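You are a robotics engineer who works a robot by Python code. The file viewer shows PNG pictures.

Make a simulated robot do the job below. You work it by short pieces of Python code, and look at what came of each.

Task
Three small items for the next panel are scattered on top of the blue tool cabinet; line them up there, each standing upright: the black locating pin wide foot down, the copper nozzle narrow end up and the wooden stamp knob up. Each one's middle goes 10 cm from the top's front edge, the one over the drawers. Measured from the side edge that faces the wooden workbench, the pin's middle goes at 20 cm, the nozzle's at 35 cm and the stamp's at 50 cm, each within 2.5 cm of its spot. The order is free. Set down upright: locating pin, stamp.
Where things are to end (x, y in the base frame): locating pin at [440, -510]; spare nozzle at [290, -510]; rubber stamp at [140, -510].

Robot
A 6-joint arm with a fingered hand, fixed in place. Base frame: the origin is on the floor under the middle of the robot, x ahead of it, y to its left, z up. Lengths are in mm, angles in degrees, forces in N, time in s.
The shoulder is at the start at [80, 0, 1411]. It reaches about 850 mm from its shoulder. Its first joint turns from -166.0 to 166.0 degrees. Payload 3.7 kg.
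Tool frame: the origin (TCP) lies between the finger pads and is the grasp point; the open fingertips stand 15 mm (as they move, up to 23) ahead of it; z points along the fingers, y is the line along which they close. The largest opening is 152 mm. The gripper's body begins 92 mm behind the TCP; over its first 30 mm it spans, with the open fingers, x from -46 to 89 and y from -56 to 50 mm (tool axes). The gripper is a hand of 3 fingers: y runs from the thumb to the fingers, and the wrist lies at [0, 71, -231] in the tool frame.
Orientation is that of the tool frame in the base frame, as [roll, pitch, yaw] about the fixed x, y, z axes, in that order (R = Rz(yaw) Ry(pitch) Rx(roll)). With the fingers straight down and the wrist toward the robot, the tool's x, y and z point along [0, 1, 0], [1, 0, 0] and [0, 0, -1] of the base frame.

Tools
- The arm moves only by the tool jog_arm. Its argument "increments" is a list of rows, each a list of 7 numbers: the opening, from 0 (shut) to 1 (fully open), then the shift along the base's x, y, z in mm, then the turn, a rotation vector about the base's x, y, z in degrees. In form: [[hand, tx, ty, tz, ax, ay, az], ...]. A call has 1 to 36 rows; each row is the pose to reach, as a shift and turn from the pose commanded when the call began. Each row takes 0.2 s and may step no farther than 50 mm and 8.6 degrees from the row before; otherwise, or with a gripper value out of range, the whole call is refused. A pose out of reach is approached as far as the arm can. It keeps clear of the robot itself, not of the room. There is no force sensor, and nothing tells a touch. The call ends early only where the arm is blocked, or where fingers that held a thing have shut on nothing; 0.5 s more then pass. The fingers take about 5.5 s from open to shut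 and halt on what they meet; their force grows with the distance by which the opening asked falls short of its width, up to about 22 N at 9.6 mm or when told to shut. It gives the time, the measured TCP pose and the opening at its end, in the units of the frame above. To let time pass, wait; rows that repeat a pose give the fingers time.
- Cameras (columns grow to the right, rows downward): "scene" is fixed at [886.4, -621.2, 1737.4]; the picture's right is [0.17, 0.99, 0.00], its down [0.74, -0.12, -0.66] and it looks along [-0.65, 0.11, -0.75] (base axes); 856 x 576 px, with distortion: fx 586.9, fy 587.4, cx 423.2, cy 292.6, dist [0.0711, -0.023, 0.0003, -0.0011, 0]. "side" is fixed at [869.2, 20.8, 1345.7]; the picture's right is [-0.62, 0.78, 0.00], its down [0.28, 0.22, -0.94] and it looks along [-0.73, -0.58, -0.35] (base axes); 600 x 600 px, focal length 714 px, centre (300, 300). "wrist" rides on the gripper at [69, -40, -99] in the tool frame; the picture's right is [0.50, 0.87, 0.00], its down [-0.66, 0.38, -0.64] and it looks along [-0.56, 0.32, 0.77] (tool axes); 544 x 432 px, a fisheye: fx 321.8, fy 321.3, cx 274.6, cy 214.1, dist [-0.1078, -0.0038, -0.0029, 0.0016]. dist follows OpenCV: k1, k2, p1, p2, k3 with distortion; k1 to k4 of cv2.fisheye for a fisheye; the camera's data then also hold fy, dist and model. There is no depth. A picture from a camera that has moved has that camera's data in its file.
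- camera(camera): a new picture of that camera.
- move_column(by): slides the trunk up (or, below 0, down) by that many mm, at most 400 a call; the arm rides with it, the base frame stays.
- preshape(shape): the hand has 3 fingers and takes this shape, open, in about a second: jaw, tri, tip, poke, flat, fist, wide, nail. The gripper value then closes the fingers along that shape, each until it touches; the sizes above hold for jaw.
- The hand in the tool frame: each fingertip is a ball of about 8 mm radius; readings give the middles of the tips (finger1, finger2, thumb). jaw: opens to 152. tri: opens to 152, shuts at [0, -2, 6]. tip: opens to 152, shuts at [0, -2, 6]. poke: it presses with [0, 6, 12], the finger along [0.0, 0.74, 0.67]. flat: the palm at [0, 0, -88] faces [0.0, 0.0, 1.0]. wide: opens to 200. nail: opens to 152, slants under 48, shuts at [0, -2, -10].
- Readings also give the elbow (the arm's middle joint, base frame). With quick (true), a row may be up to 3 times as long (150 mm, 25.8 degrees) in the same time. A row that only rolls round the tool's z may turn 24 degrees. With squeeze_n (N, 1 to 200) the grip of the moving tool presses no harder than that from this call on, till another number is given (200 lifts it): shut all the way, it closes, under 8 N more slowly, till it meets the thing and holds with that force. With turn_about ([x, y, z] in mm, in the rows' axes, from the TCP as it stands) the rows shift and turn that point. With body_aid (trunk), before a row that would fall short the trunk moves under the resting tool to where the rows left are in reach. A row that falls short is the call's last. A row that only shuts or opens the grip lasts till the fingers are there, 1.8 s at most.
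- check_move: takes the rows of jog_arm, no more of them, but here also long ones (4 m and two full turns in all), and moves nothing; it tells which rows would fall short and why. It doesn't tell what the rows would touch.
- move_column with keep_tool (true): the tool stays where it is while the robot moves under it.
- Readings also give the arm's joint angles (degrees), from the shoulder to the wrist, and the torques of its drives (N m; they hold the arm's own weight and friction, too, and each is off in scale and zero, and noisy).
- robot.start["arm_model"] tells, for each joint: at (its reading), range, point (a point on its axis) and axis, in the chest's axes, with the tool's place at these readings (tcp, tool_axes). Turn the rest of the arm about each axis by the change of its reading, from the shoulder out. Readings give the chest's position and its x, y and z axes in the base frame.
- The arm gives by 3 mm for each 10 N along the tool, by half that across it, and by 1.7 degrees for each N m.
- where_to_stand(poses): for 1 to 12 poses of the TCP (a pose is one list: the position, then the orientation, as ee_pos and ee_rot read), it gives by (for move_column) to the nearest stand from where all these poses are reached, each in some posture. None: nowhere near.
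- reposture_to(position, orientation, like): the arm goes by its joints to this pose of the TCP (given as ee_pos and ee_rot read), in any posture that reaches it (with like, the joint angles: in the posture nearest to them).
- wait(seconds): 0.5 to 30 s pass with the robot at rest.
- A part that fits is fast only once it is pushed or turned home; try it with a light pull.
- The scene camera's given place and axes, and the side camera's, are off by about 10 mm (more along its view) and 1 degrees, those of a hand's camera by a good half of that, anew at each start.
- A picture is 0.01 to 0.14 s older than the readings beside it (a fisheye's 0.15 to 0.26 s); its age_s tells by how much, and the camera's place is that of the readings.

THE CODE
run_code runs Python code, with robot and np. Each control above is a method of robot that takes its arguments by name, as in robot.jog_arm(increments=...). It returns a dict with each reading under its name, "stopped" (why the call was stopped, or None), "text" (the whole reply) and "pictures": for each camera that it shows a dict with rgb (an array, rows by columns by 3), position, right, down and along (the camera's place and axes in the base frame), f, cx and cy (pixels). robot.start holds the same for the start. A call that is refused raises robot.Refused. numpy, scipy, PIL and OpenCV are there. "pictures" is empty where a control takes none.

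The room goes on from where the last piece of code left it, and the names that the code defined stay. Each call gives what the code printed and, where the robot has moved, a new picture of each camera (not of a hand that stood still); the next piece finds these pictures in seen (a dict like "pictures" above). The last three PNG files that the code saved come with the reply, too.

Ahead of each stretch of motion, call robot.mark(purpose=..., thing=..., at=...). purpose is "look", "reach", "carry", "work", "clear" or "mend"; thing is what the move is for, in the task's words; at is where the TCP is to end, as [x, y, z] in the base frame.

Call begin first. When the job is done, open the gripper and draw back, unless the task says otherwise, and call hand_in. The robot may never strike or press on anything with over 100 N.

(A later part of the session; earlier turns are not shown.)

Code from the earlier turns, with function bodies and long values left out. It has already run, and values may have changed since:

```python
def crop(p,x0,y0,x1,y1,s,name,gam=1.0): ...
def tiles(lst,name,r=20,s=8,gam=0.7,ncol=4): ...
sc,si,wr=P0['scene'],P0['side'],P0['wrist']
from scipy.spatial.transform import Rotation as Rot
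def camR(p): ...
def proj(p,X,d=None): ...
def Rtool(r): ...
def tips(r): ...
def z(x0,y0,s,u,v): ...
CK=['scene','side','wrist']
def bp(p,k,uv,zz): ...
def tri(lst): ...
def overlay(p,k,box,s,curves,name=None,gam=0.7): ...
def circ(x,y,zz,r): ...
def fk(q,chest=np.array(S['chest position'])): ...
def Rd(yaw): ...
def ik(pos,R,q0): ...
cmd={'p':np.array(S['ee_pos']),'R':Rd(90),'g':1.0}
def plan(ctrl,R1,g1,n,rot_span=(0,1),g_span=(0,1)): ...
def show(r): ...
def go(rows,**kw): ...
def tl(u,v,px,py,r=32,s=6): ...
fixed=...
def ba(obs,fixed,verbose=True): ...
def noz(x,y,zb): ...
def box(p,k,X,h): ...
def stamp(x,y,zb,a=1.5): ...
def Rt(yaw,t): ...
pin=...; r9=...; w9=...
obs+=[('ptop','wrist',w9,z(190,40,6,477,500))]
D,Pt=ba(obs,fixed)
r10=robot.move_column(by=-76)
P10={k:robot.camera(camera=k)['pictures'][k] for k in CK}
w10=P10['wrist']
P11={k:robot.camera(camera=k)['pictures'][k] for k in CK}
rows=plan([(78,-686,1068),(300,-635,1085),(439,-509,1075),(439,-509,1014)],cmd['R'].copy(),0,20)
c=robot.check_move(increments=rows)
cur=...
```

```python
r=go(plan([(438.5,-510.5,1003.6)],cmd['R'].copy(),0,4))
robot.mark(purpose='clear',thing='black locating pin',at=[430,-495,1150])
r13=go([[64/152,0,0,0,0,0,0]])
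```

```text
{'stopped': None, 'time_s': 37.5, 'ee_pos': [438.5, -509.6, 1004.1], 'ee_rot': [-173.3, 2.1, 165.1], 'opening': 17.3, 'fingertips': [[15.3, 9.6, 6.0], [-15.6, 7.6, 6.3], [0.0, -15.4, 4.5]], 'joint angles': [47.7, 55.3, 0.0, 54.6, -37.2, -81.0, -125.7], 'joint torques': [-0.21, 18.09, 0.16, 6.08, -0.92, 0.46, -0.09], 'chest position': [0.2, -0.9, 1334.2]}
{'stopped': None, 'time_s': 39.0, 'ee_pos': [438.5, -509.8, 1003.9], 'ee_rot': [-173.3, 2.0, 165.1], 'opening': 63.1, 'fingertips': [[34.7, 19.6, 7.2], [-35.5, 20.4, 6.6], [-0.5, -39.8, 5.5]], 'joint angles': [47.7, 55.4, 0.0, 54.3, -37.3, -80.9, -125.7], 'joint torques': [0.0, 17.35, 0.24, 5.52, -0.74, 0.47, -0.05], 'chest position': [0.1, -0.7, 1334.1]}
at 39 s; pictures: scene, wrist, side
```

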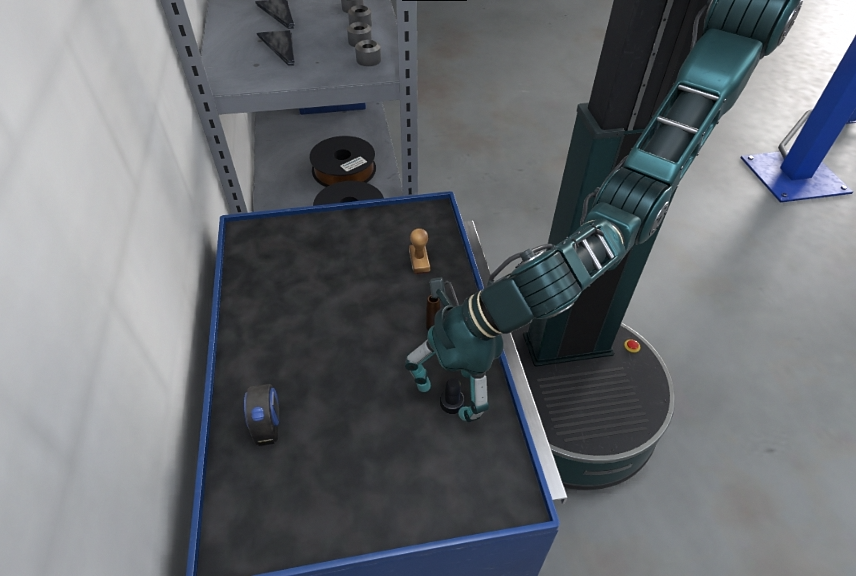

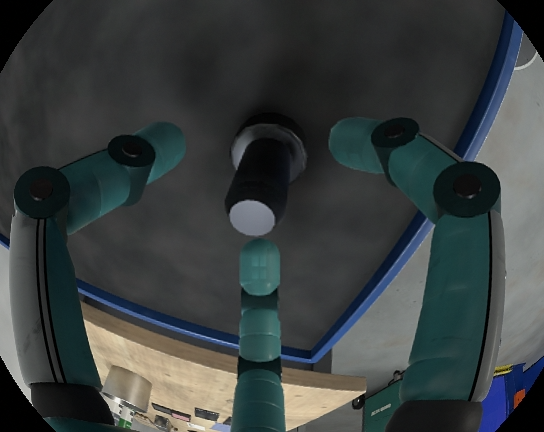

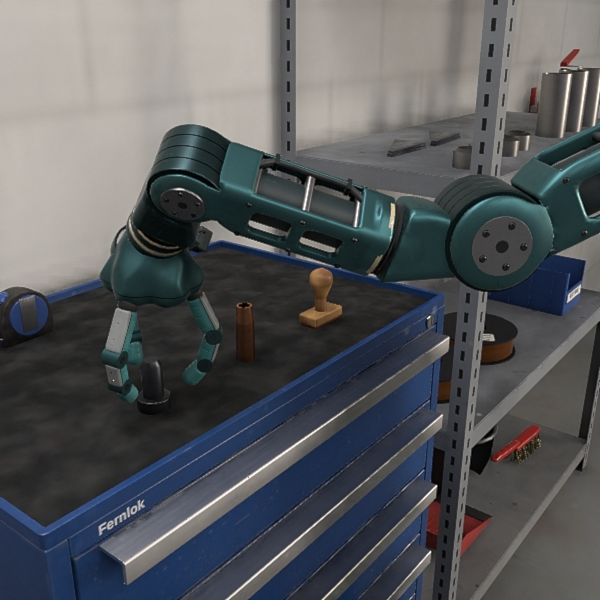

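```python
rows=plan([(438.5,-510,1090),(430,-495,1160)],cmd['R'].copy(),1.0,13)
c=robot.check_move(increments=rows); print(c['text'])
if 'every row is in reach' in c['text']:
    robot.mark(purpose='clear',thing='black locating pin',at=[430,-495,1160])
    r14=go(rows)
    PF={k:robot.camera(camera=k)['pictures'][k] for k in CK}
    cur=pin(440,-510,960.7)+noz(290,-510,960.7)+stamp(140,-510,960.7)
    overlay(PF['side'],'side',(110,250,370,430),5,cur,'a.png')
    overlay(PF['scene'],'scene',(370,210,520,430),5,cur,'c.png')
    print('stamp',tri([('scene',sc,(418.7,237.7)),('side',si,(321,280))]))
    print('pin',bp(seen['wrist'],'wrist',(252,217),1017))
```

```text
every row is in reach
fingertips at the last pose, as now bent (base frame): [[402.0, -467.0, 1150.0], [470.0, -485.0, 1152.0], [420.0, -533.0, 1159.0]]
{'stopped': None, 'time_s': 42.1, 'ee_pos': [430.0, -494.3, 1161.6], 'ee_rot': [-173.3, 2.0, 165.1], 'opening': 145.9, 'fingertips': [[73.4, 42.2, 5.3], [-73.3, 41.5, 5.7], [-0.4, -81.0, 7.0]], 'joint angles': [47.3, 66.5, 0.0, 66.2, -37.6, -99.4, -139.2], 'joint torques': [-0.46, 18.12, 0.1, 4.35, -0.6, 0.62, -0.01], 'chest position': [0.1, -0.8, 1334.1]}
stamp (array([ 138.8843217 , -509.277322  , 1019.47673199]), array([ 0.06322561, -0.20932294, -0.11511029,  0.12430153]))
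pin [ 440.33106815 -507.68893102 1017.        ]
at 42 s; pictures: scene, wrist, side, a.png, c.png
```

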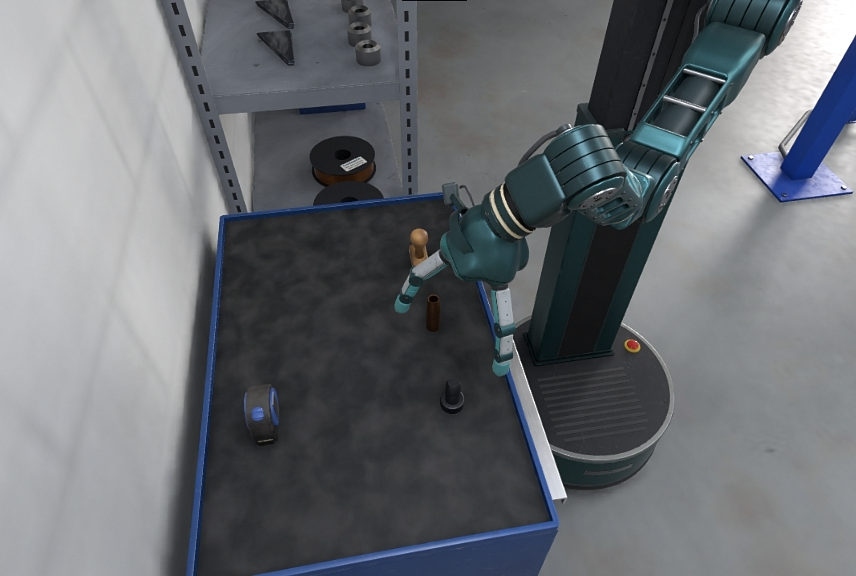

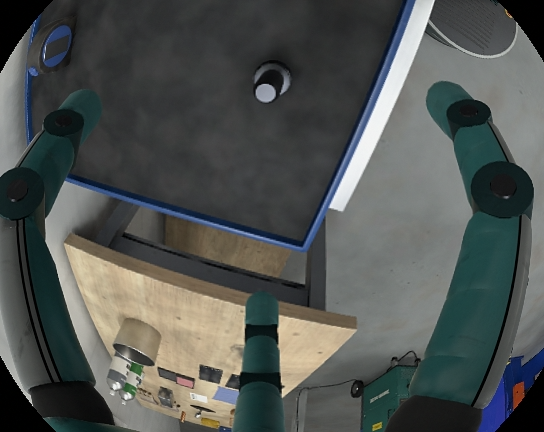

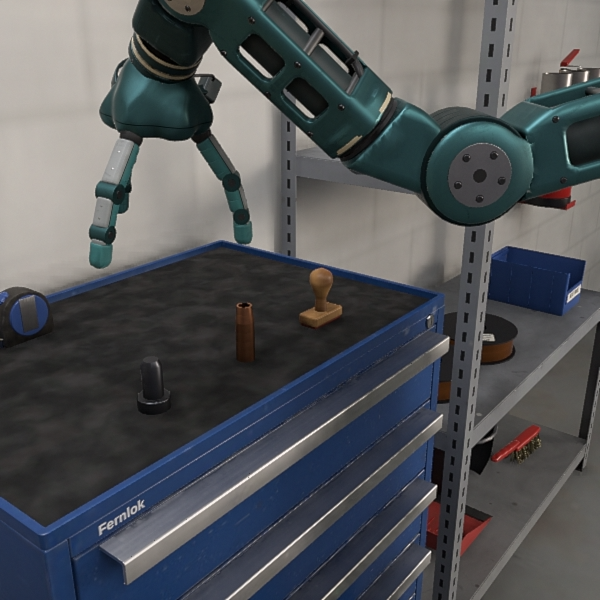

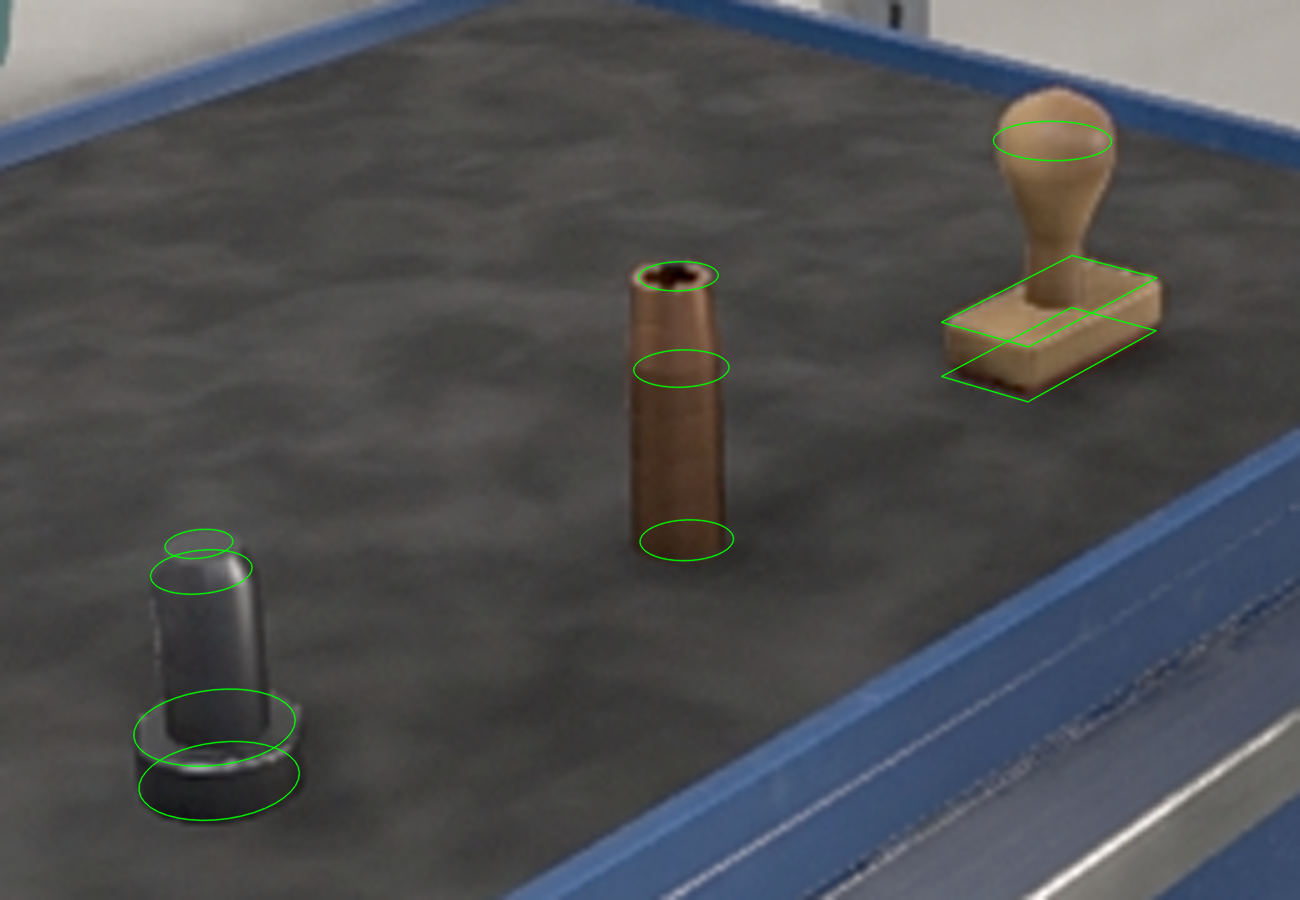

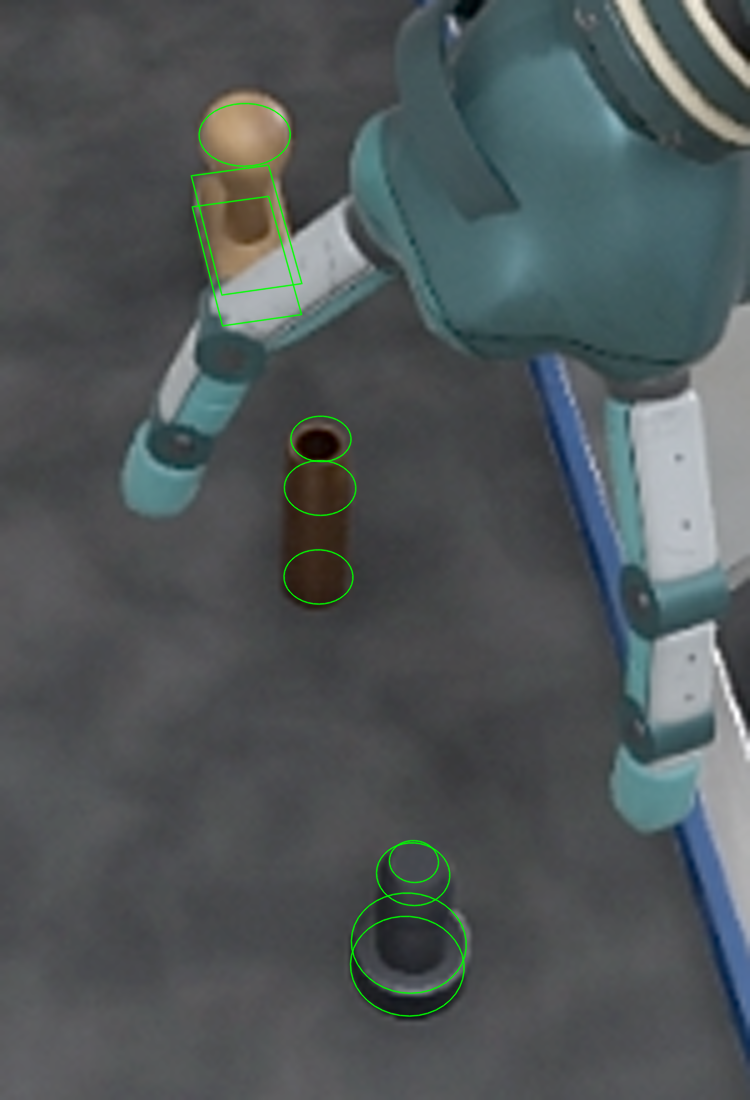

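Request:
hand_in()

```text
Handed in.
```

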